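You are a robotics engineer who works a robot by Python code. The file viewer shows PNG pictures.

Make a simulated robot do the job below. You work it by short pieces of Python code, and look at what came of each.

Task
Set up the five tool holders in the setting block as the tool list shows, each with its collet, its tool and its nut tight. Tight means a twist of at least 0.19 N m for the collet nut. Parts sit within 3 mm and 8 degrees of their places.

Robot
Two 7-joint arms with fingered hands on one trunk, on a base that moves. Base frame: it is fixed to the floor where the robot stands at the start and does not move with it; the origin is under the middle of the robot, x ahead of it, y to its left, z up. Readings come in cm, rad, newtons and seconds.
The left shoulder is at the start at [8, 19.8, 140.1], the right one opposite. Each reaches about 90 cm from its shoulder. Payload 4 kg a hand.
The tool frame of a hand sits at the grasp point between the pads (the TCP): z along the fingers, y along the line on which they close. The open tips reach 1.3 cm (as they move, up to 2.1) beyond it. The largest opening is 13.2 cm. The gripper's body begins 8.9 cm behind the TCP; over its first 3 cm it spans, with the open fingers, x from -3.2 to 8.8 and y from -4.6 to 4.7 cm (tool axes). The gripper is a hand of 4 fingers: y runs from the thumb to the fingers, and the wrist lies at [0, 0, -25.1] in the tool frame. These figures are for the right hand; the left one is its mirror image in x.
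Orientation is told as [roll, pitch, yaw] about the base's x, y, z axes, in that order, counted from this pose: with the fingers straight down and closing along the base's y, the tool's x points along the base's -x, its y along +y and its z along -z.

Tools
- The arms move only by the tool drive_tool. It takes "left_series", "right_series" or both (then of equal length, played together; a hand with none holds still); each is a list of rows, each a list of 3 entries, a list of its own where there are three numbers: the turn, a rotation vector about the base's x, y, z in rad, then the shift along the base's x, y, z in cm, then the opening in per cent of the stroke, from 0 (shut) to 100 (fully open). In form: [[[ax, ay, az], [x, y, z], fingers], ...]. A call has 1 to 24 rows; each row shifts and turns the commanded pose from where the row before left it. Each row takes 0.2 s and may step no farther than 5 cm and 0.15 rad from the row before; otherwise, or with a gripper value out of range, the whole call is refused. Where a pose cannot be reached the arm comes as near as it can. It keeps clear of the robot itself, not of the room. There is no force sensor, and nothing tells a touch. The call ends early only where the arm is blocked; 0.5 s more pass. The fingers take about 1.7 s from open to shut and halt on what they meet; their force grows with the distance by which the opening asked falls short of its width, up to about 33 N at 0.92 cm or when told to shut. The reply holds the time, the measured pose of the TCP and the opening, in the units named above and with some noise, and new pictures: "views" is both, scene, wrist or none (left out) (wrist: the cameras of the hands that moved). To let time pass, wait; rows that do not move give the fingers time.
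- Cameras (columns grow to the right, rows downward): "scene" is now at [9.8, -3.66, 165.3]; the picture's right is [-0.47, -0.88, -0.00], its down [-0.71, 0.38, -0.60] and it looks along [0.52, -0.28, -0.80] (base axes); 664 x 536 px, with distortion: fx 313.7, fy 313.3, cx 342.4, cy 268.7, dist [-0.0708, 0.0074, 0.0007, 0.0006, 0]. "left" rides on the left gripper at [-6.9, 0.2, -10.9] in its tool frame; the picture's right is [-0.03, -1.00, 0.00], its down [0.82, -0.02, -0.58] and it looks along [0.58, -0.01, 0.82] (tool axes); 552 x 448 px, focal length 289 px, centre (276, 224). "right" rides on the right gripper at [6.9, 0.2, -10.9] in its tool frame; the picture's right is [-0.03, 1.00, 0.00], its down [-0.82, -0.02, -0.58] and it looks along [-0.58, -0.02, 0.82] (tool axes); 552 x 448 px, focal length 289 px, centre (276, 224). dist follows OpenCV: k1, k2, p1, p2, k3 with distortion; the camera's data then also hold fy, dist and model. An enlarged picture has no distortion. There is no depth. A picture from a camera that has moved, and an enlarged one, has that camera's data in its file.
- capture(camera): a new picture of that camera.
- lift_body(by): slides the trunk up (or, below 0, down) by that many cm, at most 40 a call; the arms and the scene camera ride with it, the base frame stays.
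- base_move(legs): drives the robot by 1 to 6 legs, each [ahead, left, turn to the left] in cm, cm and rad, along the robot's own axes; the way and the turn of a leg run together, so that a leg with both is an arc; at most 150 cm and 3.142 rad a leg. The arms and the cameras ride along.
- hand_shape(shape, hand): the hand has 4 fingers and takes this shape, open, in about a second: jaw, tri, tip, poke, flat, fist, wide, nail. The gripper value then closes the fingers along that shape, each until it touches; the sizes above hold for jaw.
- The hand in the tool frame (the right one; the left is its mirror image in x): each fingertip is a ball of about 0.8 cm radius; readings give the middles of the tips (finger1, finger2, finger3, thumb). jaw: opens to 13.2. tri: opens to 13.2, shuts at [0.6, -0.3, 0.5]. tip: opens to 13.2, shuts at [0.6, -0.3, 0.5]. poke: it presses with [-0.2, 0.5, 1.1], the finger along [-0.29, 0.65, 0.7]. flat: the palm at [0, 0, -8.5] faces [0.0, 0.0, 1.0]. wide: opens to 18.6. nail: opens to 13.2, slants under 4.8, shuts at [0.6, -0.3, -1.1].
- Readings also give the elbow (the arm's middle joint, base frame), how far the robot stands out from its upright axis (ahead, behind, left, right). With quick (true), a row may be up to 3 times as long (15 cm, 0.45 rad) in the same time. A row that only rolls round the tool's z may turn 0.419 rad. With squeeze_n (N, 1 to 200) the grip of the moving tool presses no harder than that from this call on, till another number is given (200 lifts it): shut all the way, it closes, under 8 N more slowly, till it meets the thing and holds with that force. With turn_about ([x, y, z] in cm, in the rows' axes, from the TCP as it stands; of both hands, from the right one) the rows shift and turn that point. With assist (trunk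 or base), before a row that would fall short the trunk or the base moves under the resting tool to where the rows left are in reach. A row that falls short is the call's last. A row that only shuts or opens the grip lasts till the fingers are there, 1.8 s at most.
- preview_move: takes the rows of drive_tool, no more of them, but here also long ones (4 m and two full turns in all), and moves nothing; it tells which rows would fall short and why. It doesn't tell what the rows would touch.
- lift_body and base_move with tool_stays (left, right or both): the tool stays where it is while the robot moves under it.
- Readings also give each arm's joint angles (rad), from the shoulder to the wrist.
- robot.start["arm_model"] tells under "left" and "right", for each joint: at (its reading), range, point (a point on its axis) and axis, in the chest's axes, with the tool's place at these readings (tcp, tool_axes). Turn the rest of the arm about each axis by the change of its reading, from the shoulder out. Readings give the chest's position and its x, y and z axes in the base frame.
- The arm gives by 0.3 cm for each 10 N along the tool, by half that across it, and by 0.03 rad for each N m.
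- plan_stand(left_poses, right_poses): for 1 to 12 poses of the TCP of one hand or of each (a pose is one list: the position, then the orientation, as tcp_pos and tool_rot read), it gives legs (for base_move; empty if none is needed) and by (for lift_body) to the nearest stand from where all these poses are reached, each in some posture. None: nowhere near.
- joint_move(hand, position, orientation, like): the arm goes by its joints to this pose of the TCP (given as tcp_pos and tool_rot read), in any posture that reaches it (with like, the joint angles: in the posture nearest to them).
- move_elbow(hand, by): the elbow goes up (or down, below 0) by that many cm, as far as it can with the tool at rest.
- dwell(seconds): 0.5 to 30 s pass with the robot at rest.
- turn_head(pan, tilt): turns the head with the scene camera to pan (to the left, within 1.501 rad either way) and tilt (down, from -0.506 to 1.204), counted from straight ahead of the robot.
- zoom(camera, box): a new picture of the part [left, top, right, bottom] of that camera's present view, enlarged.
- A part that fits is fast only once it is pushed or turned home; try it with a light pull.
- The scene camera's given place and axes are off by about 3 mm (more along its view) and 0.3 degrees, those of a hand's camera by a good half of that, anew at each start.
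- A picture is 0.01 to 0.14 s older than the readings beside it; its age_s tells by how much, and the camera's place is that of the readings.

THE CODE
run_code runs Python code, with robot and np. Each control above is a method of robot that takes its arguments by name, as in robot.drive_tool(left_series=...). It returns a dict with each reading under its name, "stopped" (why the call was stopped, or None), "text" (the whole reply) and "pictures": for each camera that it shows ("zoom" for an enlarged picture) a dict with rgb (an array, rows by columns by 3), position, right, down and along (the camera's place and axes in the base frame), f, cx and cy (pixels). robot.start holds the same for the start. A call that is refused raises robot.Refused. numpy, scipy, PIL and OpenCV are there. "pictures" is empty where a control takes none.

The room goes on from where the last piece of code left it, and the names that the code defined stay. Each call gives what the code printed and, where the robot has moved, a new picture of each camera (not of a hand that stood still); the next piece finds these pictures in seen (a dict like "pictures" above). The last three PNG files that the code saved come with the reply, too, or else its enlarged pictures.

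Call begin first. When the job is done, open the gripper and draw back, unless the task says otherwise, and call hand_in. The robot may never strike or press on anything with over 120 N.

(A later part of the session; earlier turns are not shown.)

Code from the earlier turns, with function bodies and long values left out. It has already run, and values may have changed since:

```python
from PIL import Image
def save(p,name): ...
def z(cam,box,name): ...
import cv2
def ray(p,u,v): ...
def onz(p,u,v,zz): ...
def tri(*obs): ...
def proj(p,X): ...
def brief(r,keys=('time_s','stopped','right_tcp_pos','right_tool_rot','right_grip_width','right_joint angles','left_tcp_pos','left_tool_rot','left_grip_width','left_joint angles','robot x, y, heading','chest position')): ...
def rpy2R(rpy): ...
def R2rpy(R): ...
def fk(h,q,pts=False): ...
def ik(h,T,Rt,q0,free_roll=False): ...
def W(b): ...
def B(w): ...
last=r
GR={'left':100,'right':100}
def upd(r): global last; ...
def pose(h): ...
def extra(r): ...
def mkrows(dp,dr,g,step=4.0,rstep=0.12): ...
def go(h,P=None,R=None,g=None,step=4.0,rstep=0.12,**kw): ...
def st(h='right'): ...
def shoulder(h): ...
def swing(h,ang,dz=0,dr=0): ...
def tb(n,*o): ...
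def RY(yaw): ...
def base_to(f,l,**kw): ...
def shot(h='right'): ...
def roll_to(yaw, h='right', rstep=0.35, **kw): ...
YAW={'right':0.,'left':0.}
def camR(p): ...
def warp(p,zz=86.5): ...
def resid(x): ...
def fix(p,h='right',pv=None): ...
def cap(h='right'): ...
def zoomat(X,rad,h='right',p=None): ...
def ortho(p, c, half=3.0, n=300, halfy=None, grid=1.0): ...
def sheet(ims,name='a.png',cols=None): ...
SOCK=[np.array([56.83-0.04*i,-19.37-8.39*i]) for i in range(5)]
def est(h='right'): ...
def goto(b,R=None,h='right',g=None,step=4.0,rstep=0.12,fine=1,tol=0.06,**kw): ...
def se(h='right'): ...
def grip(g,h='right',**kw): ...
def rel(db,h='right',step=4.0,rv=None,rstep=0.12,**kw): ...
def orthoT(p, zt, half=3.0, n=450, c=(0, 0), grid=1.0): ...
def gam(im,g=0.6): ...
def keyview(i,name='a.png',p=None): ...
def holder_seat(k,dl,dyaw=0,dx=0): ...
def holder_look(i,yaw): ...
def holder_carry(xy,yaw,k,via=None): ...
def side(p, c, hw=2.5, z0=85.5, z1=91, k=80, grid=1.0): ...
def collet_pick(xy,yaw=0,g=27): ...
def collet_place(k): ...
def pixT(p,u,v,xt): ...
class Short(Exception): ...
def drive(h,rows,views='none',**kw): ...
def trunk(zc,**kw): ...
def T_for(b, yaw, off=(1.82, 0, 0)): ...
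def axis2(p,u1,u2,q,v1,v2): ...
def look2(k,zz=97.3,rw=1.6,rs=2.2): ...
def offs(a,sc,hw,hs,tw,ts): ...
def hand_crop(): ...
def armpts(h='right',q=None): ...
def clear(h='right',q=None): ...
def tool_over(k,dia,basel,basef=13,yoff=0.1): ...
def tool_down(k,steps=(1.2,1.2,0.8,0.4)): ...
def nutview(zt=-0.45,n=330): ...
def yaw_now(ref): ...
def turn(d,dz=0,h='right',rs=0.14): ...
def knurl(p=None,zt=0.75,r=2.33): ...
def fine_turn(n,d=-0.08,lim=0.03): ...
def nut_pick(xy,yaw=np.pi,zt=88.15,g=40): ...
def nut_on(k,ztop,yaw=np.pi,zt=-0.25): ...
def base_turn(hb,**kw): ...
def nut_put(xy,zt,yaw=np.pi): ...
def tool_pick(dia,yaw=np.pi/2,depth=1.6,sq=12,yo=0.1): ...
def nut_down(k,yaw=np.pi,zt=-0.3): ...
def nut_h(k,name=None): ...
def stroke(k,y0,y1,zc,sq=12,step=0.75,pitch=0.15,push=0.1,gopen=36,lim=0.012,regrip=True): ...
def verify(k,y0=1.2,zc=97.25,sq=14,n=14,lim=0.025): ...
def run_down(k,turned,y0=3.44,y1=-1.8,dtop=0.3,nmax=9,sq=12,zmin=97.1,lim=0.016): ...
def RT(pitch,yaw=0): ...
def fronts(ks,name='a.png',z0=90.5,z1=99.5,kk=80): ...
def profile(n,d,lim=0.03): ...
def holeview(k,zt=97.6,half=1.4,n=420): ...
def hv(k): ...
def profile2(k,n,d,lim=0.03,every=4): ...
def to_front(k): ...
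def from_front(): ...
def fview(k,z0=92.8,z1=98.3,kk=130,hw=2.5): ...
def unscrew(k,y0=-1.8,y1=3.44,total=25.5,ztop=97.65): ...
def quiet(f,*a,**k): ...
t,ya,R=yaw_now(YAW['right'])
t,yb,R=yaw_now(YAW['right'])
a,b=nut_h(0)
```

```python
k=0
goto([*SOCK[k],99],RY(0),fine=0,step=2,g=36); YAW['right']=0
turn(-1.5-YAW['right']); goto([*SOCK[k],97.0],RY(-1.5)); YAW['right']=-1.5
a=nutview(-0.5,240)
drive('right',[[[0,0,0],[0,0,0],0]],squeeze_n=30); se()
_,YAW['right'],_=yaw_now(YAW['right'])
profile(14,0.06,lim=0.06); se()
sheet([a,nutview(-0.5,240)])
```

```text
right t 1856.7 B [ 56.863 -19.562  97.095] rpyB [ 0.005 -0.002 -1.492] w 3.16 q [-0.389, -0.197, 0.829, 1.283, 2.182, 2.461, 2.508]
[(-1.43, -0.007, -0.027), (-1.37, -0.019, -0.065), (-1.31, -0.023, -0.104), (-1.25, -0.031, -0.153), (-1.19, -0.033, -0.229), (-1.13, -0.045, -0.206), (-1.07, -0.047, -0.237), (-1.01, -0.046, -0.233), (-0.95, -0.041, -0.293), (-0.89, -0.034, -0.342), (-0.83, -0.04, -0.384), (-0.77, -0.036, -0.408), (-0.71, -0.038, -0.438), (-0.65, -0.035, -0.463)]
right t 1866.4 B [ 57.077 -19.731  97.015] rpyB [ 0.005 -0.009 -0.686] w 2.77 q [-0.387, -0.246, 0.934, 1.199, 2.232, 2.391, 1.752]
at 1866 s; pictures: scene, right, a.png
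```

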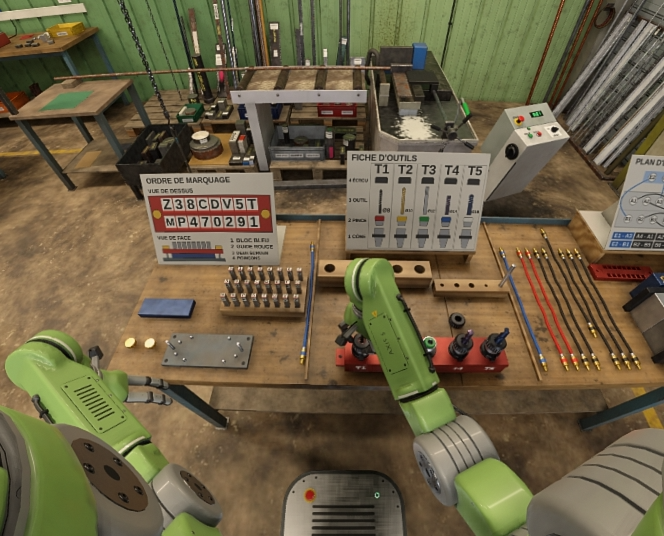

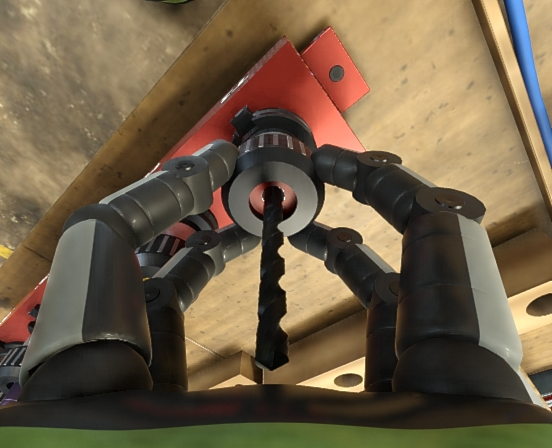

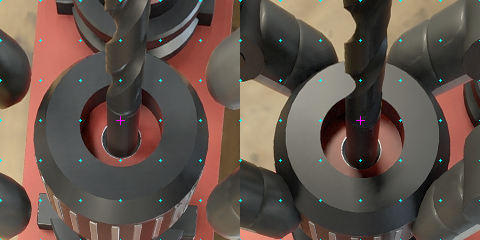

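```python
def loosen(k,y0,n,d=0.08,zc=96.9,sq=30,lim=0.06):
    grip(38); turn(y0-YAW['right']); goto([*SOCK[k],zc],RY(y0)); YAW['right']=y0
    k0,_=knurl()
    drive('right',[[[0,0,0],[0,0,0],0]],squeeze_n=sq)
    t,YAW['right'],_=yaw_now(YAW['right']); print('knurl abs',round((k0-YAW['right'])%(np.pi/12),3),round((k0+YAW['right'])%(np.pi/12),3),B(t),last['right_grip_width'])
    profile(n,d,lim=lim); t,_,_=est(); print(B(t),last['right_grip_width'])
for i in range(3): loosen(0,-0.6,6)
sheet([nutview(-0.6,240)])
```

```text
grip 5.08 [[1.81, 3.3, 0.49], [-1.77, 3.42, 0.48], [-1.77, -3.28, 0.55], [1.98, -3.43, 0.44]]
knurl abs 0.192 0.044 [ 56.934 -19.388  96.917] 3.13
[(-0.52, -0.013, -0.06), (-0.44, -0.018, -0.119), (-0.36, -0.03, -0.183), (-0.28, -0.035, -0.199), (-0.2, -0.03, -0.196), (-0.12, -0.025, -0.202)]
[ 57.117 -19.425  96.808] 2.84
grip 5.16 [[1.77, 3.26, 0.51], [-1.79, 3.41, 0.5], [-1.8, -3.38, 0.51], [1.7, -3.33, 0.49]]
knurl abs 0.206 0.066 [ 56.984 -19.433  96.934] 3.03
[(-0.51, -0.013, -0.047), (-0.43, -0.022, -0.093), (-0.35, -0.027, -0.091), (-0.27, -0.021, -0.091), (-0.19, -0.023, -0.094), (-0.11, -0.017, -0.099)]
[ 57.06  -19.231  96.924] 2.9
grip 5.18 [[1.82, 3.29, 0.48], [-1.83, 3.33, 0.45], [-1.86, -3.33, 0.48], [1.9, -3.34, 0.53]]
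knurl abs 0.241 0.106 [ 56.842 -19.312  96.835] 3.0
[(-0.51, -0.015, -0.05), (-0.43, -0.022, -0.081), (-0.35, -0.017, -0.083), (-0.27, -0.019, -0.084), (-0.19, -0.022, -0.082), (-0.11, -0.012, -0.075)]
[ 56.912 -19.244  96.821] 2.9
at 1893 s; pictures: scene, right, a.png
```

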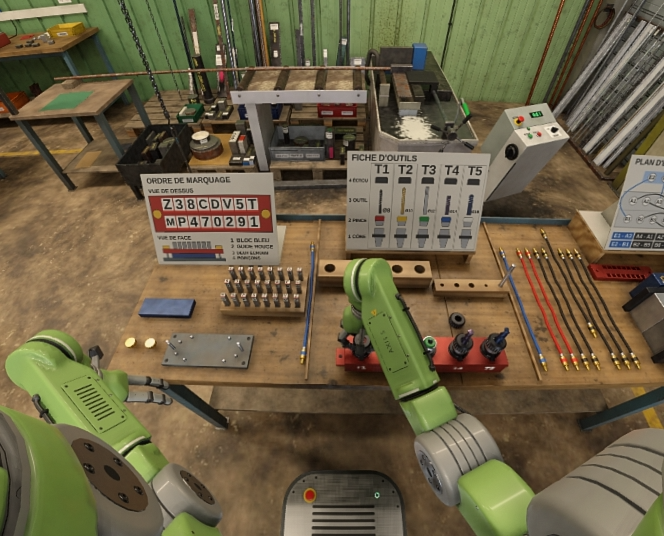

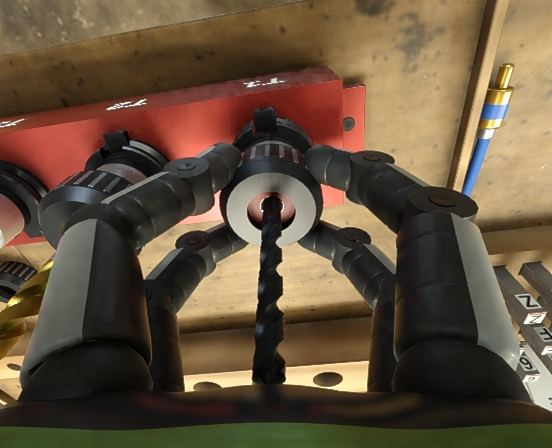

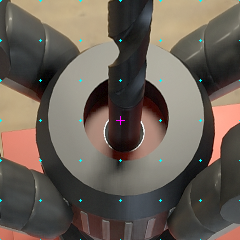

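```python
profile(20,0.17,lim=0.06); se()
```

```text
[(0.06, -0.01, 0.001), (0.23, -0.013, -0.003), (0.4, -0.012, -0.01), (0.57, -0.003, -0.001), (0.74, -0.002, -0.003), (0.91, -0.004, -0.006), (1.08, -0.004, -0.007), (1.25, -0.005, -0.005), (1.42, -0.004, -0.005), (1.59, -0.005, -0.006), (1.76, -0.007, -0.006), (1.93, -0.006, -0.005), (2.1, -0.007, -0.005), (2.27, -0.005, -0.004), (2.44, -0.006, -0.006), (2.61, -0.005, -0.009), (2.78, -0.002, -0.006), (2.95, -0.004, -0.009), (3.12, -0.005, -0.007), (3.29, -0.004, -0.009)]
right t 1911.7 B [ 56.73  -19.462  96.858] rpyB [ 0.005 -0.003 -2.999] w 2.9 q [-0.393, -0.449, 1.492, 0.649, 2.423, 2.094, -2.023]
at 1912 s; pictures: scene, right, 4250_zoom.png, 4254_zoom.png, 4258_zoom.png
```

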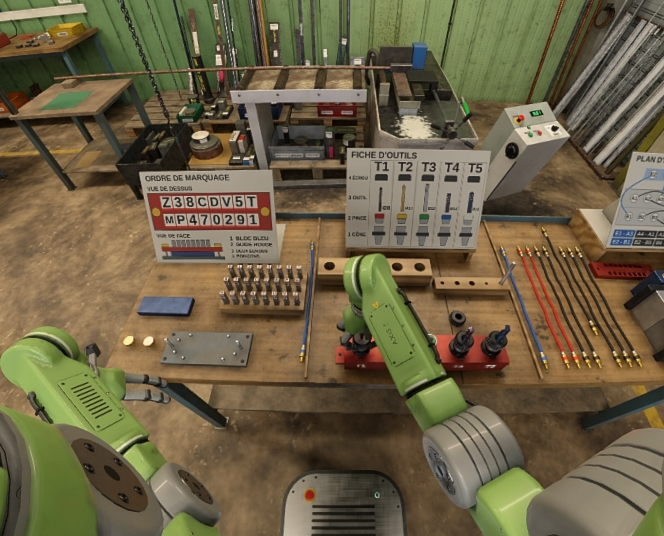

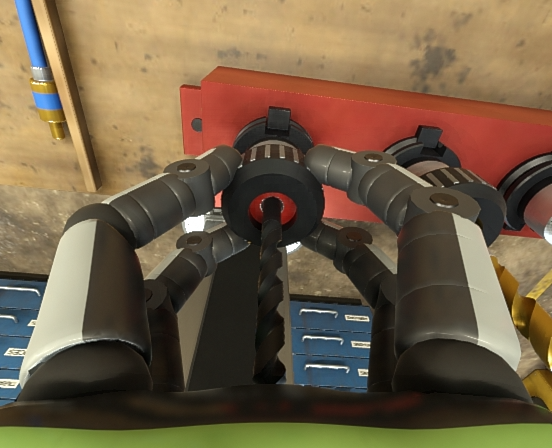

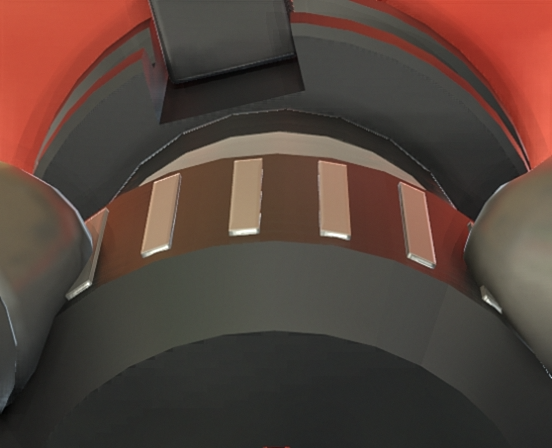

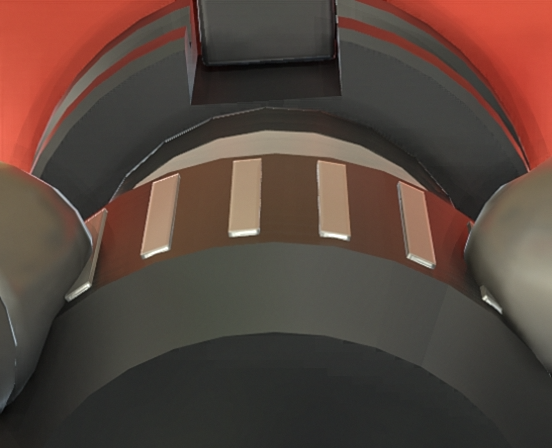

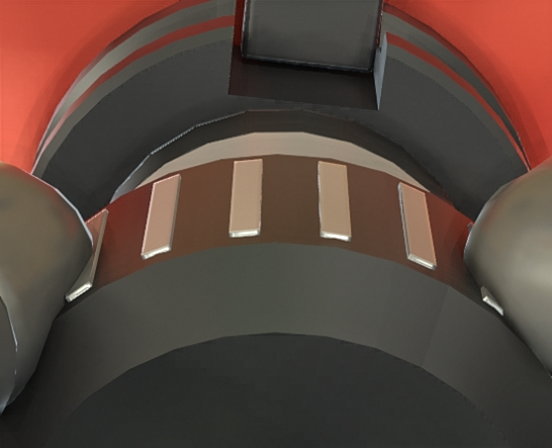

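```python
done=3.29-0.55
for i in range(3):
    grip(36); turn(-1.8-YAW['right']); goto([*SOCK[0],97.5+done*0.024-0.4],RY(-1.8)); YAW['right']=-1.8
    drive('right',[[[0,0,0],[0,0,0],0]],squeeze_n=12)
    turn(5.24,5.24*0.024); done+=5.24; t,y,R=yaw_now(YAW['right']); print(round(done,1),B(t),round(y-YAW['right'],3))
def gapview():
    p=cap(); q=zoomat(p['T']+p['Rt']@[2.4,0,3.2],2.0,p=p)
    xs=np.linspace(1.2,4.0,200); ys=np.linspace(-.6,.6,86); X,Y=np.meshgrid(xs,ys)
    P=np.stack([X,Y,np.full_like(X,4.5)],-1)@q['Rt'].T+q['T']; uv=proj(q,P).astype(np.float32)
    return gam(cv2.remap(q['rgb'],uv[...,0],uv[...,1],cv2.INTER_LINEAR),.55)
grip(36); turn(-1.8-YAW['right']); goto([*SOCK[0],97.5+done*0.024-0.4],RY(-1.8)); YAW['right']=-1.8
drive('right',[[[0,0,0],[0,0,0],0]],squeeze_n=12)
ims=[gapview()]; t,_,_=est(); print(B(t))
rel([0,0,0.35],step=0.1); ims.append(gapview()); t,_,_=est(); print(B(t))
for i in range(7):
    turn(5.24/7,5.24/7*0.024); done+=5.24/7; t,y,R=yaw_now(YAW['right']); print(round(done,1),B(t),round(y-YAW['right'],3)); ims.append(gapview())
save(cv2.resize(np.vstack(ims),None,fx=1.3,fy=1.3),'a.png')
```

```text
grip 4.78 [[1.81, 3.19, 0.45], [-1.78, 3.18, 0.5], [-1.79, -3.13, 0.5], [1.93, -3.16, 0.48]]
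8.0 [ 56.851 -19.425  97.327] 0.004
grip 4.84 [[1.85, 3.24, 0.51], [-1.76, 3.1, 0.5], [-1.78, -3.22, 0.48], [1.88, -3.22, 0.44]]
13.2 [ 56.801 -19.394  97.318] -0.005
grip 4.82 [[1.82, 3.07, 0.49], [-1.84, 3.17, 0.49], [-1.79, -3.22, 0.53], [1.92, -3.23, 0.51]]
18.5 [ 56.831 -19.378  97.403] 0.003
grip 4.68 [[1.79, 3.15, 0.5], [-1.81, 3.19, 0.55], [-1.76, -3.16, 0.57], [1.78, -3.28, 0.43]]
[ 56.809 -19.335  97.443]
[ 56.787 -19.457  97.594]
19.2 [ 56.891 -19.357  97.665] -0.003
20.0 [ 56.778 -19.393  97.738] 0.0
20.7 [ 56.751 -19.544  97.74 ] -0.003
21.5 [ 56.766 -19.501  97.692] 0.003
22.2 [ 56.809 -19.45   97.696] 0.001
23.0 [ 56.744 -19.422  97.704] -0.001
23.7 [ 56.796 -19.482  97.696] 0.002
Traceback (most recent call last):
  File "code131", line 18, in <module>
    save(cv2.resize(np.vstack(ims),None,fx=1.3,fy=1.3),'a.png')
    ~~~~^^^^^^^^^^^^^^^^^^^^^^^^^^^^^^^^^^^^^^^^^^^^^^^^^^^^^^^
  File "code1", line 5, in save
    def save(p,name): Image.fromarray(p['rgb']).save(name)
                                      ~^^^^^^^
IndexError: only integers, slices (`:`), ellipsis (`...`), numpy.newaxis (`None`) and integer or boolean arrays are valid indices
at 2000 s; pictures: scene, right, 4327_zoom.png, 4331_zoom.png, 4335_zoom.png
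```

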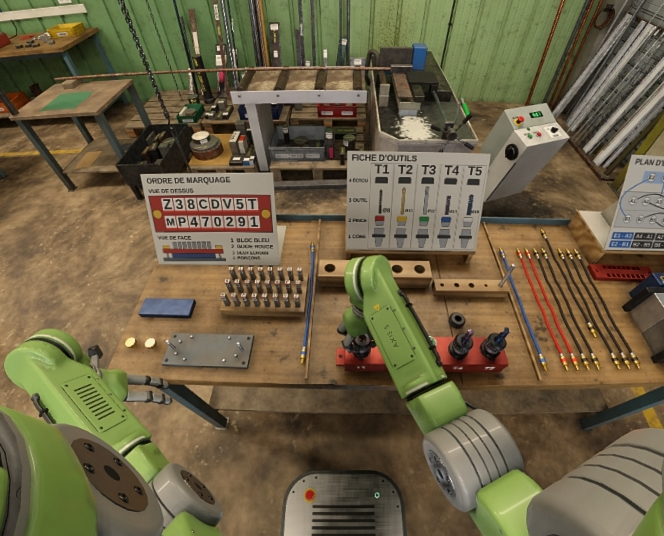

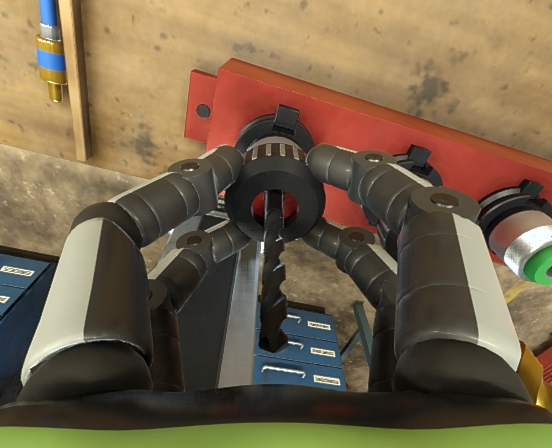

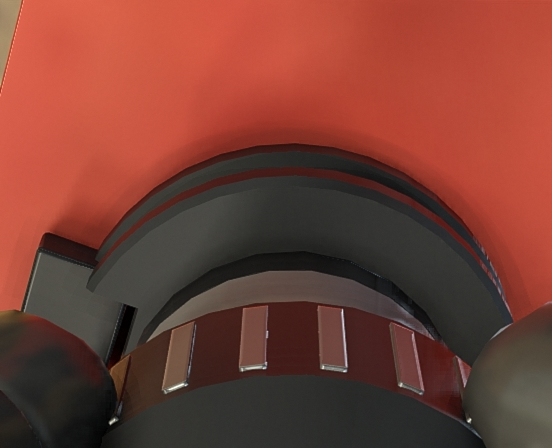

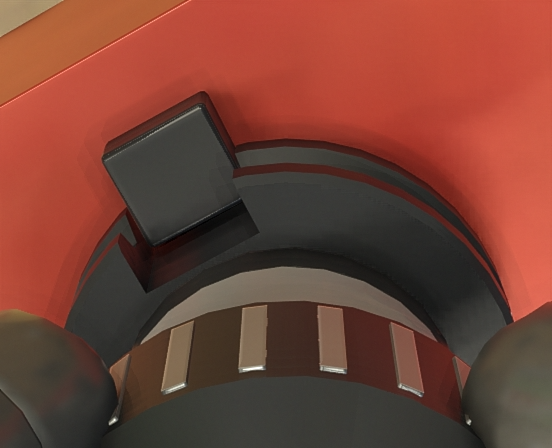

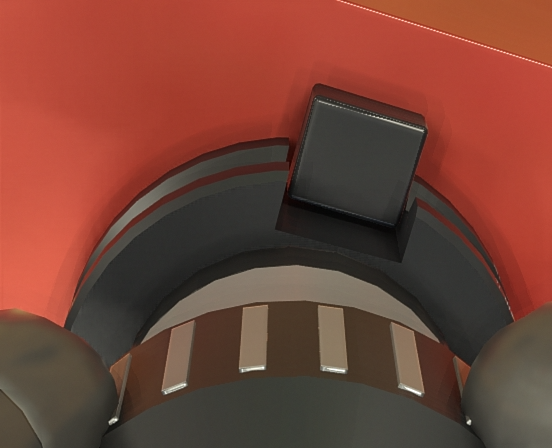

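```python
Image.fromarray(cv2.resize(np.vstack(ims),None,fx=1.3,fy=1.3)).save('a.png')
rel([0,0,0.2],step=0.1); g1=gapview(); t,_,_=est(); print(B(t))
rel([0,0,-0.5],step=0.1); g2=gapview(); t,_,_=est(); print(B(t))
rel([0,0,-0.3],step=0.1); g3=gapview(); t,_,_=est(); print(B(t))
Image.fromarray(cv2.resize(np.vstack([ims[-1],g1,g2,g3]),None,fx=2.5,fy=2.5)).save('b.png')
```

```text
[ 56.836 -19.428  97.786]
[ 56.748 -19.348  97.688]
[ 56.837 -19.327  97.637]
at 2003 s; pictures: scene, a.png, b.png
```

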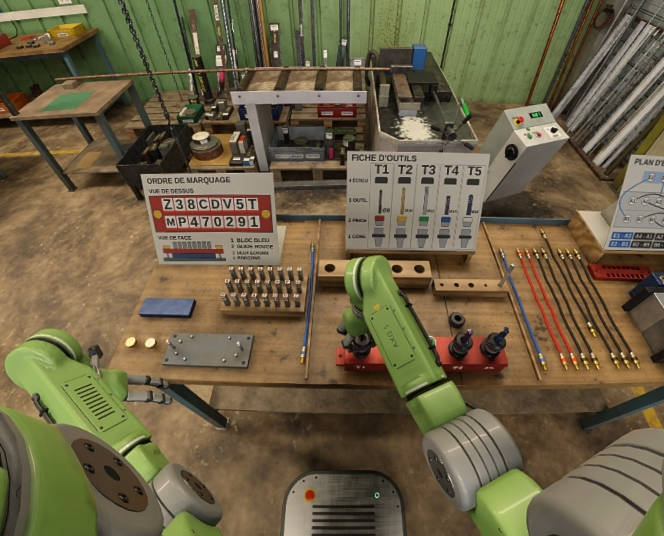

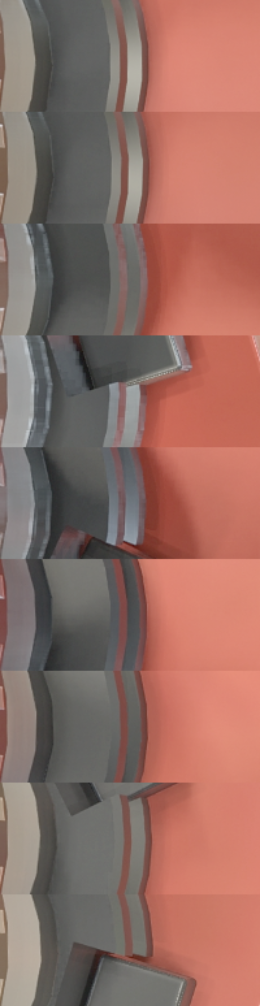

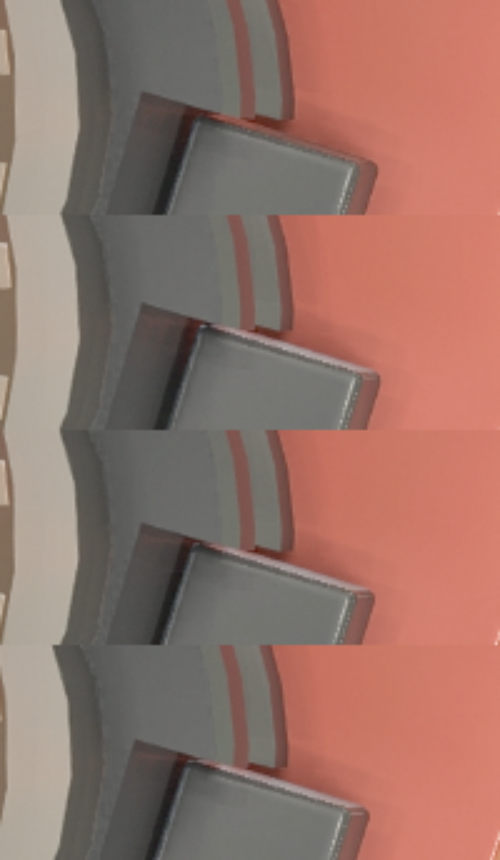

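```python
grip(36); turn(-1.8-YAW['right']); goto([*SOCK[0],97.7],RY(-1.8)); YAW['right']=-1.8
drive('right',[[[0,0,0],[0,0,0],0]],squeeze_n=12)
ims=[gapview()]; t,_,_=est(); print(B(t))
rel([0,0,0.5],step=0.1); ims.append(gapview()); t,_,_=est(); print(B(t))
for i in range(10):
    turn(0.524,0.524*0.024); done+=0.524; t,y,R=yaw_now(YAW['right']); print(round(done,1),B(t),round(y-YAW['right'],3)); ims.append(gapview())
Image.fromarray(cv2.resize(np.hstack([np.vstack(ims[:6]),np.vstack(ims[6:])]),None,fx=1.8,fy=1.8)).save('a.png')
```

```text
grip 4.82 [[1.88, 3.18, 0.46], [-1.83, 3.04, 0.53], [-1.81, -3.22, 0.5], [1.86, -3.17, 0.5]]
[ 56.941 -19.382  97.718]
[ 56.887 -19.451  97.911]
24.2 [ 56.891 -19.459  98.09 ] -0.0
24.7 [ 56.837 -19.518  98.034] -0.004
25.3 [ 56.819 -19.477  98.091] 0.001
25.8 [ 56.808 -19.551  98.005] 0.001
26.3 [ 56.816 -19.504  98.036] -0.006
26.8 [ 56.848 -19.464  97.973] 0.002
27.4 [ 56.938 -19.552  98.225] 0.003
27.9 [ 56.981 -19.475  98.204] 0.003
28.4 [ 56.967 -19.502  98.145] -0.002
28.9 [ 56.733 -19.429  98.274] -0.004
at 2029 s; pictures: scene, right, a.png
```

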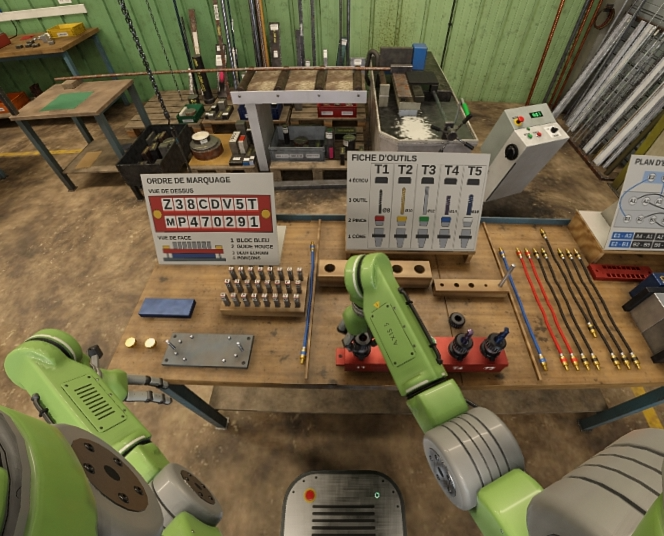

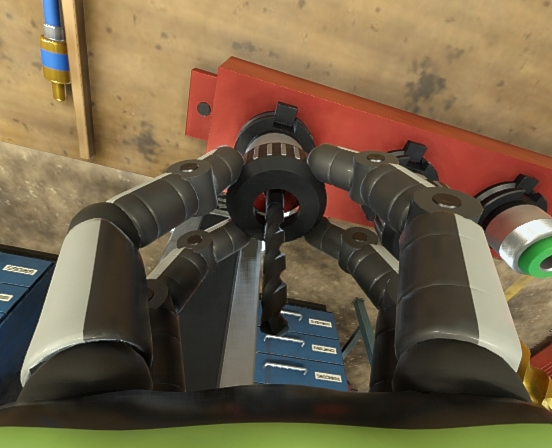

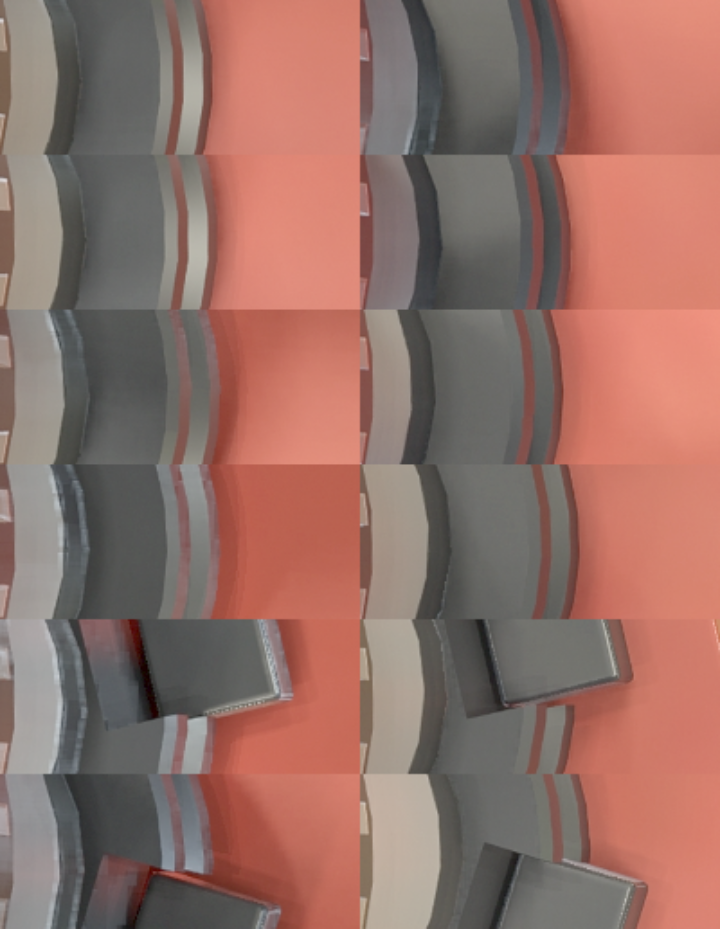

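```python
goto([*SOCK[0],99.3],RY(3.44),step=0.4); YAW['right']=3.44; se(); a=nutview(-0.4,240); g=gapview()
ims,z=nut_down(0,yaw=3.44,zt=-0.4)
sheet([a,g]+ims)
```

```text
right t 2031.3 B [ 56.792 -19.367  99.238] rpyB [-0.003  0.007 -2.839] w 2.68 q [-0.391, -0.471, 1.513, 0.714, 2.386, 2.171, -2.229]
right t 2032.7 B [ 56.734 -19.37   99.176] rpyB [-0.003  0.005 -2.838] w 2.68 q [-0.389, -0.468, 1.508, 0.71, 2.386, 2.168, -2.229]
0.25 [ 56.801 -19.44   98.392] lag 0.0
0.5 [ 56.912 -19.435  98.236] lag 0.1
0.75 [ 56.875 -19.431  97.872] lag -0.02
1.0 [ 56.873 -19.429  97.855] lag 0.22
1.25 [ 56.802 -19.346  97.729] lag 0.34
at 2038 s; pictures: scene, right, a.png
```

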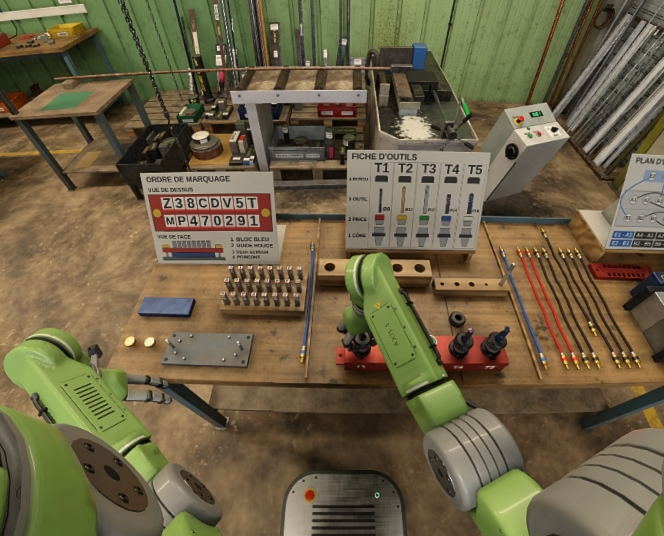

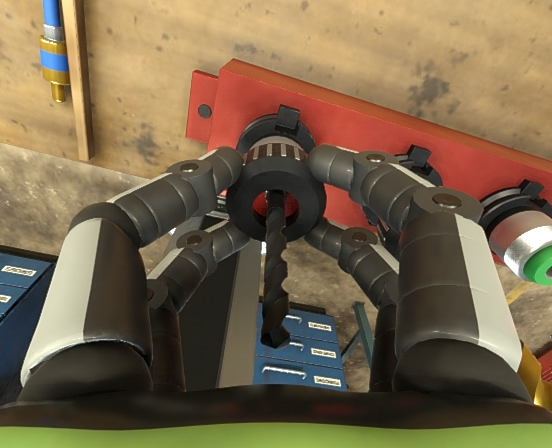

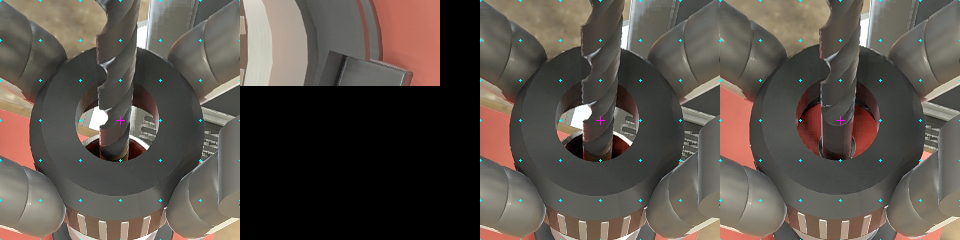

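```python
tight,z,im=stroke(0,None,-1.8,97.7,regrip=False,lim=0.02)
turned=3.44-YAW['right']; print(turned)
turned=run_down(0,turned,dtop=0.4,nmax=5,lim=0.016)
```

```text
[(2.69, 0.003, 0.012, 97.8), (1.94, 0.003, 0.012, 97.71), (1.19, 0.005, 0.008, 97.68), (0.44, 0.0, 0.011, 97.7), (-0.31, 0.003, 0.017, 97.74), (-1.06, 0.003, 0.007, 97.56), (-1.8, 0.003, 0.016, 97.69)] 2.81
5.24
grip 4.83 [[1.82, 3.13, 0.6], [-1.79, 3.21, 0.52], [-1.78, -3.22, 0.54], [1.82, -3.19, 0.47]]
[(2.69, 0.002, 0.0, 97.72), (1.94, -0.003, -0.001, 97.57), (1.19, 0.001, -0.006, 97.6), (0.44, 0.003, -0.005, 97.55), (-0.31, 0.004, -0.003, 97.51), (-1.06, -0.0, 0.012, 97.58), (-1.8, 0.002, -0.003, 97.64)] 2.92
turned 10.5
grip 4.75 [[1.71, 3.07, 0.52], [-1.73, 3.21, 0.44], [-1.87, -3.26, 0.44], [1.79, -3.09, 0.52]]
[(2.69, -0.001, 0.023, 97.4), (1.94, 0.001, 0.011, 97.52), (1.19, -0.001, 0.007, 97.43), (0.44, -0.001, 0.009, 97.43), (-0.31, 0.001, 0.014, 97.46), (-1.06, -0.005, 0.012, 97.41), (-1.8, -0.002, 0.021, 97.34)] 2.91
turned 15.7
grip 4.7 [[1.78, 3.19, 0.48], [-1.81, 3.13, 0.52], [-1.82, -3.16, 0.46], [1.8, -3.14, 0.62]]
[(2.69, 0.001, -0.002, 97.44), (1.94, 0.002, 0.005, 97.37), (1.19, 0.002, -0.012, 97.41), (0.44, 0.004, -0.004, 97.4), (-0.31, 0.003, -0.005, 97.4), (-1.06, 0.005, -0.015, 97.32), (-1.8, 0.007, -0.004, 97.38)] 2.73
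turned 21.0
grip 4.72 [[1.74, 3.18, 0.49], [-1.79, 3.19, 0.53], [-1.72, -3.21, 0.6], [1.81, -3.17, 0.48]]
[(2.68, 0.001, 0.011, 97.31), (1.93, 0.005, 0.002, 97.3), (1.18, 0.004, -0.006, 97.36), (0.43, 0.007, -0.009, 97.24), (-0.2, 0.006, -0.009, 97.3)] 2.76
[(-0.34, -0.0, -0.01, 97.18), (-0.49, 0.003, -0.014, 97.18), (-0.64, 0.002, -0.012, 97.2), (-0.79, 0.003, -0.016, 97.3), (-0.94, 0.003, -0.013, 97.21), (-1.09, 0.01, 0.057, 97.3)] 2.86
turned 25.5
at 2152 s; pictures: scene, right, a.png
```

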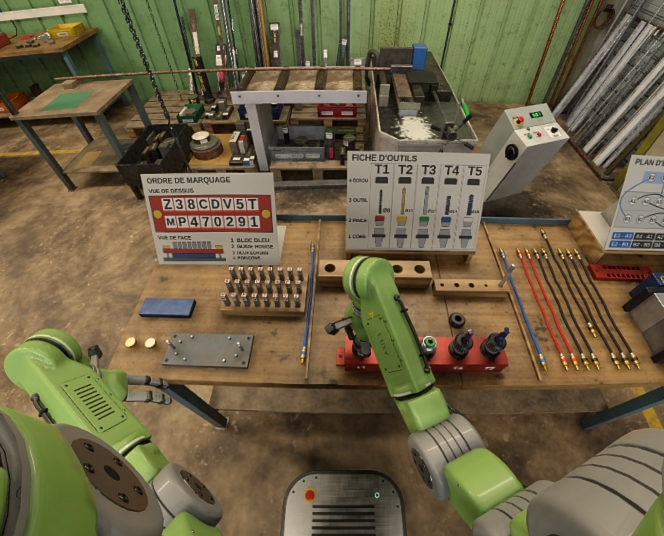

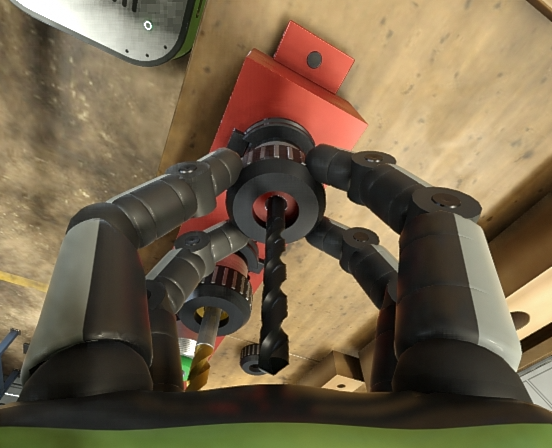

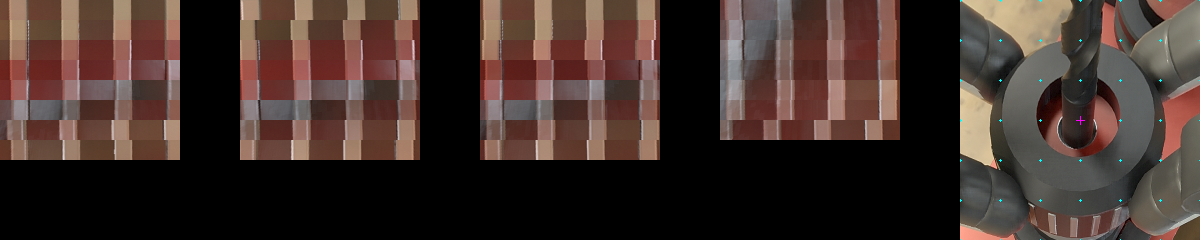

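```python
verify(0,y0=1.2,zc=97.2,sq=16,n=10,lim=0.022)
```

```text
grip 4.73 [[1.76, 3.21, 0.5], [-1.77, 3.13, 0.53], [-1.75, -3.14, 0.49], [1.87, -3.16, 0.45]]
spring back 0.012
1.13 lag 0.01 slip 0.043 [ 56.833 -19.399  97.207] -0.051 2.81
1.07 lag 0.017 slip 0.103 [ 56.878 -19.316  97.211] 0.0 2.75
1.01 lag 0.027 slip 0.162 [ 56.818 -19.294  97.297] 0.047 2.74
grip 4.84 [[1.85, 3.23, 0.45], [-1.78, 3.17, 0.54], [-1.77, -3.19, 0.45], [1.74, -3.26, 0.5]]
spring back 0.029 0.025
at 2163 s; pictures: scene, right, b.png
```

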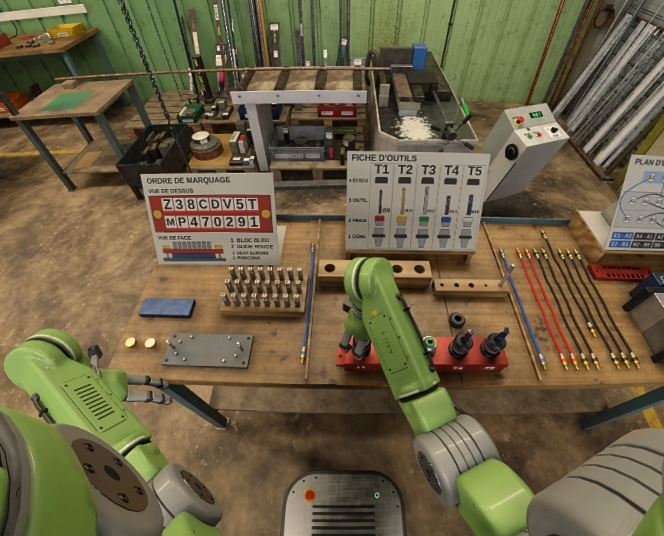

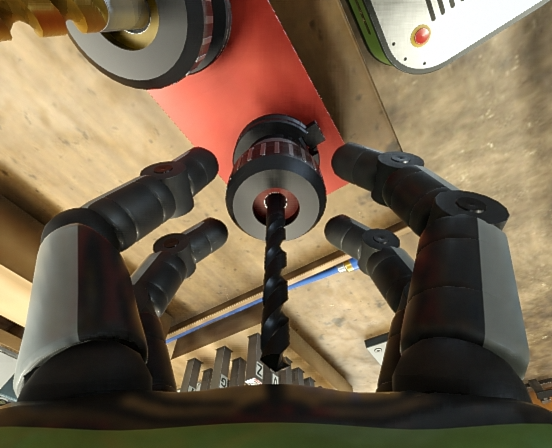

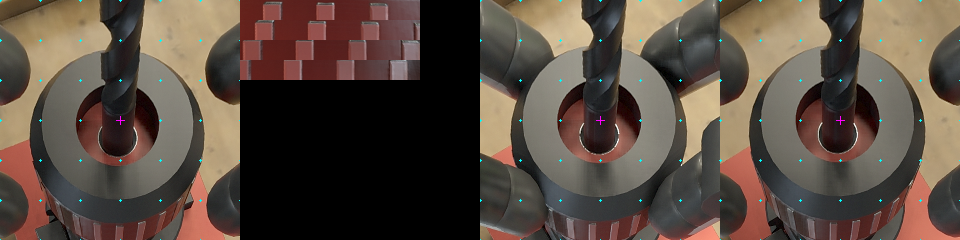

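```python
turn(0-YAW['right']); rel([0,0,12.5],step=2); se()
base_to(12.3,-40.5)
goto([*SOCK[3],109],RY(0),fine=0); print(clear())
goto([*SOCK[3],99],RY(0),fine=0,step=2); YAW['right']=0; print(clear())
for i in range(4): loosen(3,-0.6,6)
sheet([nutview(-0.6,240)])
```

```text
right t 2166.5 B [ 56.797 -19.307 109.926] rpyB [-0.004 -0.003 -0.002] w 4.83 q [-0.396, -0.368, 1.541, 0.869, 1.915, 2.78, 0.757]
base [ 11.833 -40.537   0.   ] 0.007000000000000006 143.22
({2: 33.0, 4: 30.4, 5: 29.4, 1: 38.8}, array([ 29.8, -55.5, 124.1]))
({2: 24.9, 4: 21.4, 5: 21.3, 1: 31.8}, array([ 28.7, -56.1, 118.1]))
grip 4.99 [[1.8, 3.26, 0.44], [-1.83, 3.27, 0.57], [-1.74, -3.3, 0.5], [1.78, -3.25, 0.51]]
knurl abs 0.061 0.162 [ 56.642 -44.455  96.972] 2.81
[(-0.52, -0.003, -0.053), (-0.44, -0.015, -0.097), (-0.36, -0.027, -0.119), (-0.28, -0.03, -0.118), (-0.2, -0.021, -0.121), (-0.12, -0.024, -0.113)]
[ 56.632 -44.368  96.848] 2.74
grip 5.2 [[1.84, 3.28, 0.5], [-1.75, 3.29, 0.54], [-1.91, -3.35, 0.5], [1.79, -3.29, 0.49]]
knurl abs 0.091 0.2 [ 56.685 -44.374  96.777] 3.12
[(-0.52, -0.013, -0.042), (-0.44, -0.019, -0.067), (-0.36, -0.028, -0.072), (-0.28, -0.026, -0.067), (-0.2, -0.022, -0.054), (-0.12, -0.013, -0.055)]
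[ 56.628 -44.375  96.821] 3.0
grip 5.15 [[1.78, 3.24, 0.47], [-1.77, 3.38, 0.48], [-1.79, -3.22, 0.5], [1.95, -3.34, 0.5]]
knurl abs 0.144 0.257 [ 56.655 -44.55   96.904] 3.2
[(-0.52, -0.012, -0.073), (-0.44, -0.016, -0.078), (-0.36, -0.022, -0.078), (-0.28, -0.018, -0.08), (-0.2, -0.013, -0.078), (-0.12, -0.016, -0.075)]
[ 56.578 -44.55   96.836] 2.93
grip 5.04 [[1.85, 3.36, 0.58], [-1.8, 3.39, 0.59], [-1.74, -3.33, 0.49], [1.82, -3.33, 0.47]]
knurl abs 0.027 0.149 [ 56.691 -44.543  96.837] 2.85
[(-0.51, -0.014, -0.041), (-0.43, -0.009, -0.045), (-0.35, -0.008, -0.039), (-0.27, -0.012, -0.033), (-0.19, -0.008, -0.036), (-0.11, -0.011, -0.035)]
[ 56.71  -44.505  96.791] 2.81
at 2209 s; pictures: scene, right, left, a.png
```

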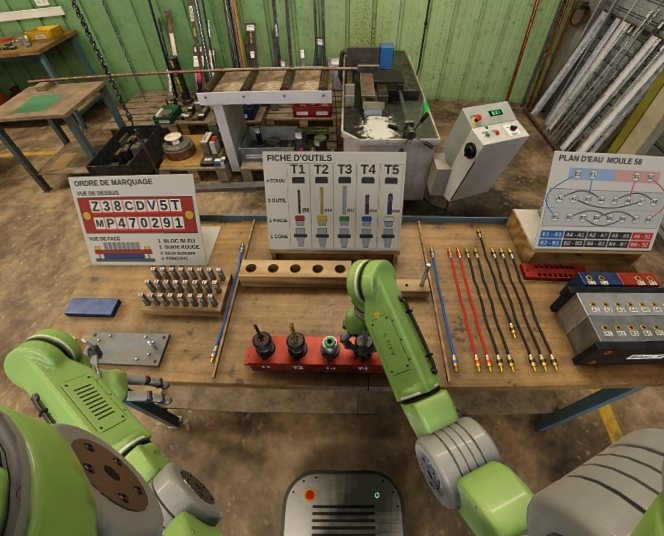

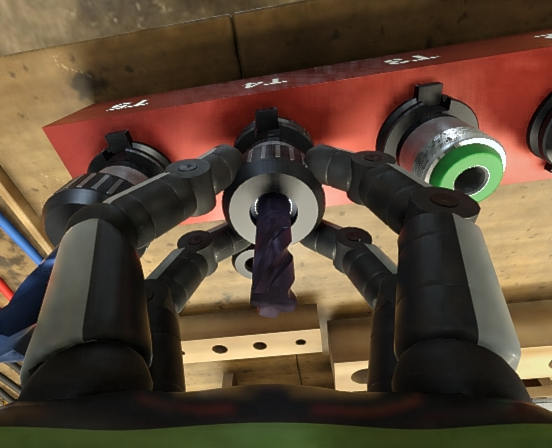

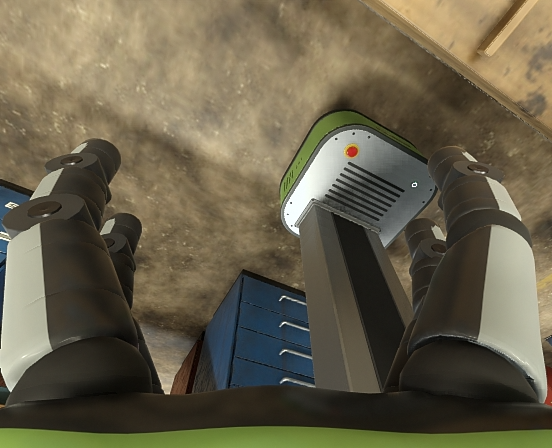

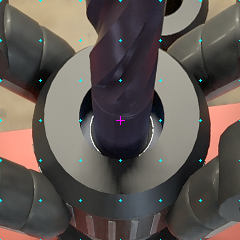

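```python
turn(3.44-YAW['right'],0.08); done=3.1
for i in range(5):
    quiet(grip,36); turn(-1.8-YAW['right']); goto([*SOCK[3],min(97.5+done*0.024,98.2)-0.4],RY(-1.8)); YAW['right']=-1.8
    drive('right',[[[0,0,0],[0,0,0],0]],squeeze_n=12)
    turn(5.24,5.24*0.024+(0.25 if i==4 else 0)); done+=5.24; t,y,R=yaw_now(YAW['right']); print(round(done,1),B(t),round(y-YAW['right'],3))
g0=gapview(); a0=nutview(-0.4,240)
rel([0,0,0.5],step=0.15); se(); g1=gapview(); a1=nutview(-0.4,240)
sheet([a0,a1,np.vstack([g0,g1])])
```

```text
8.3 [ 56.568 -44.584  97.198] -0.006

13.6 [ 56.811 -44.562  97.463] 0.004

18.8 [ 56.747 -44.717  97.584] 0.002

24.1 [ 56.772 -44.619  97.583] 0.002

29.3 [ 56.725 -44.566  97.989] -0.001
right t 2321.5 B [ 56.721 -44.615  98.636] rpyB [ 0.005 -0.003 -2.847] w 2.69 q [-0.384, -0.466, 1.463, 0.759, 2.367, 2.19, -2.244]
at 2321 s; pictures: scene, right, a.png
```

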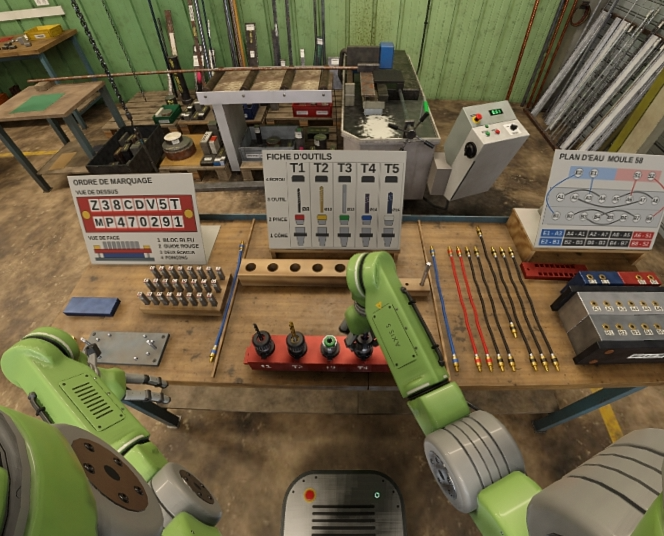

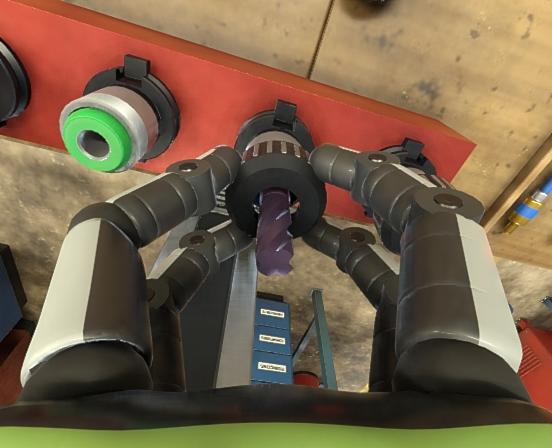

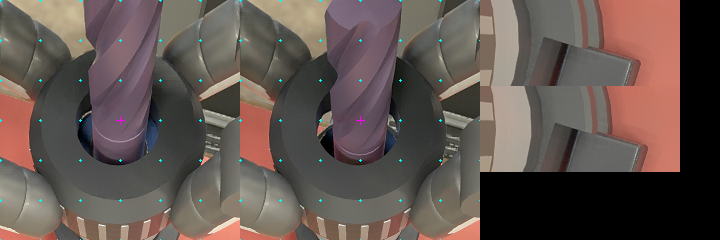

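```python
goto([*SOCK[3],99.3],RY(3.44),step=0.4); YAW['right']=3.44
ims,z=nut_down(3,yaw=3.44,zt=-0.4)
sheet(ims,'b.png')
tight,z,im=stroke(3,None,-1.8,97.7,regrip=False,lim=0.02)
turned=3.44-YAW['right']; print(turned)
if not tight: turned=run_down(3,turned,dtop=0.4,nmax=5,lim=0.016)
```

```text
right t 2324.5 B [ 56.718 -44.423  98.871] rpyB [-0.002 -0.004 -2.847] w 2.7 q [-0.382, -0.463, 1.466, 0.757, 2.368, 2.201, -2.25]
0.25 [ 56.635 -44.613  98.349] lag 0.04
0.5 [ 56.716 -44.634  98.112] lag 0.05
0.75 [ 56.648 -44.645  97.742] lag -0.07
1.0 [ 56.66  -44.656  97.721] lag 0.16
1.25 [ 56.539 -44.578  97.728] lag 0.42
[(2.69, -0.001, 0.006, 97.64), (1.94, 0.0, 0.006, 97.7), (1.19, -0.002, 0.007, 97.7), (0.44, -0.0, 0.008, 97.64), (-0.31, -0.001, 0.007, 97.59), (-1.06, 0.004, 0.017, 97.65), (-1.8, -0.001, 0.014, 97.61)] 2.79
5.24
grip 4.8 [[1.82, 3.17, 0.51], [-1.76, 3.17, 0.46], [-1.76, -3.25, 0.51], [1.79, -3.15, 0.56]]
[(2.69, -0.0, 0.024, 97.68), (1.94, 0.003, 0.023, 97.8), (1.19, -0.001, 0.015, 97.78), (0.44, 0.001, 0.022, 97.62), (-0.31, 0.004, 0.013, 97.68), (-1.06, -0.004, 0.021, 97.79), (-1.8, 0.004, 0.022, 97.72)] 2.84
turned 10.5
grip 4.72 [[1.78, 3.22, 0.55], [-1.74, 3.2, 0.52], [-1.77, -3.13, 0.57], [1.75, -3.09, 0.5]]
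[(2.69, -0.001, 0.018, 97.48), (1.94, 0.002, 0.015, 97.49), (1.19, 0.003, 0.014, 97.48), (0.44, -0.001, 0.017, 97.46), (-0.31, 0.003, 0.015, 97.54), (-1.06, 0.004, 0.019, 97.4), (-1.8, 0.001, 0.025, 97.53)] 2.72
turned 15.7
grip 4.86 [[1.73, 3.2, 0.44], [-1.81, 3.14, 0.49], [-1.8, -3.18, 0.46], [1.91, -3.24, 0.45]]
[(2.69, -0.002, 0.013, 97.49), (1.94, -0.002, 0.026, 97.39), (1.19, -0.003, 0.017, 97.29), (0.44, 0.001, 0.009, 97.31), (-0.31, -0.002, 0.008, 97.27), (-1.06, -0.004, 0.003, 97.28), (-1.8, -0.005, 0.014, 97.31)] 2.94
turned 21.0
grip 4.81 [[1.79, 3.05, 0.47], [-1.83, 3.05, 0.49], [-1.78, -3.13, 0.49], [1.91, -3.18, 0.5]]
[(2.69, 0.001, 0.007, 97.14), (1.94, -0.002, -0.001, 97.16), (1.19, 0.006, 0.004, 97.11), (0.44, 0.001, 0.008, 97.13), (-0.2, -0.0, 0.021, 97.06)] 2.88
[(-0.35, 0.007, -0.008, 97.07), (-0.5, 0.002, -0.016, 97.17), (-0.65, -0.003, -0.009, 97.18), (-0.8, 0.006, -0.011, 97.11), (-0.95, 0.005, -0.011, 97.12), (-1.1, 0.005, -0.009, 97.19), (-1.25, 0.005, -0.009, 97.15), (-1.4, 0.002, -0.014, 97.21), (-1.55, 0.005, -0.012, 97.28), (-1.7, 0.006, -0.012, 97.24), (-1.8, 0.005, -0.011, 97.26)] 2.79
turned 26.2
grip 4.82 [[1.79, 3.16, 0.49], [-1.75, 3.08, 0.54], [-1.74, -3.26, 0.47], [1.9, -3.22, 0.47]]
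[] 2.79
[(3.29, -0.001, 0.018, 97.24), (3.14, -0.006, 0.015, 97.28), (2.99, 0.005, 0.029, 97.23), (2.84, -0.0, 0.035, 97.32), (2.69, -0.003, 0.037, 97.21), (2.54, -0.002, 0.029, 97.23), (2.39, 0.002, 0.028, 97.2), (2.24, 0.002, 0.031, 97.18), (2.09, 0.001, 0.035, 97.2), (1.94, 0.004, 0.041, 97.26), (1.79, 0.005, 0.043, 97.22), (1.64, 0.011, 0.053, 97.13), (1.49, 0.011, 0.06, 97.22), (1.34, 0.018, 0.064, 97.22)] 2.74
turned 28.3
at 2475 s; pictures: scene, right, b.png, a.png
```

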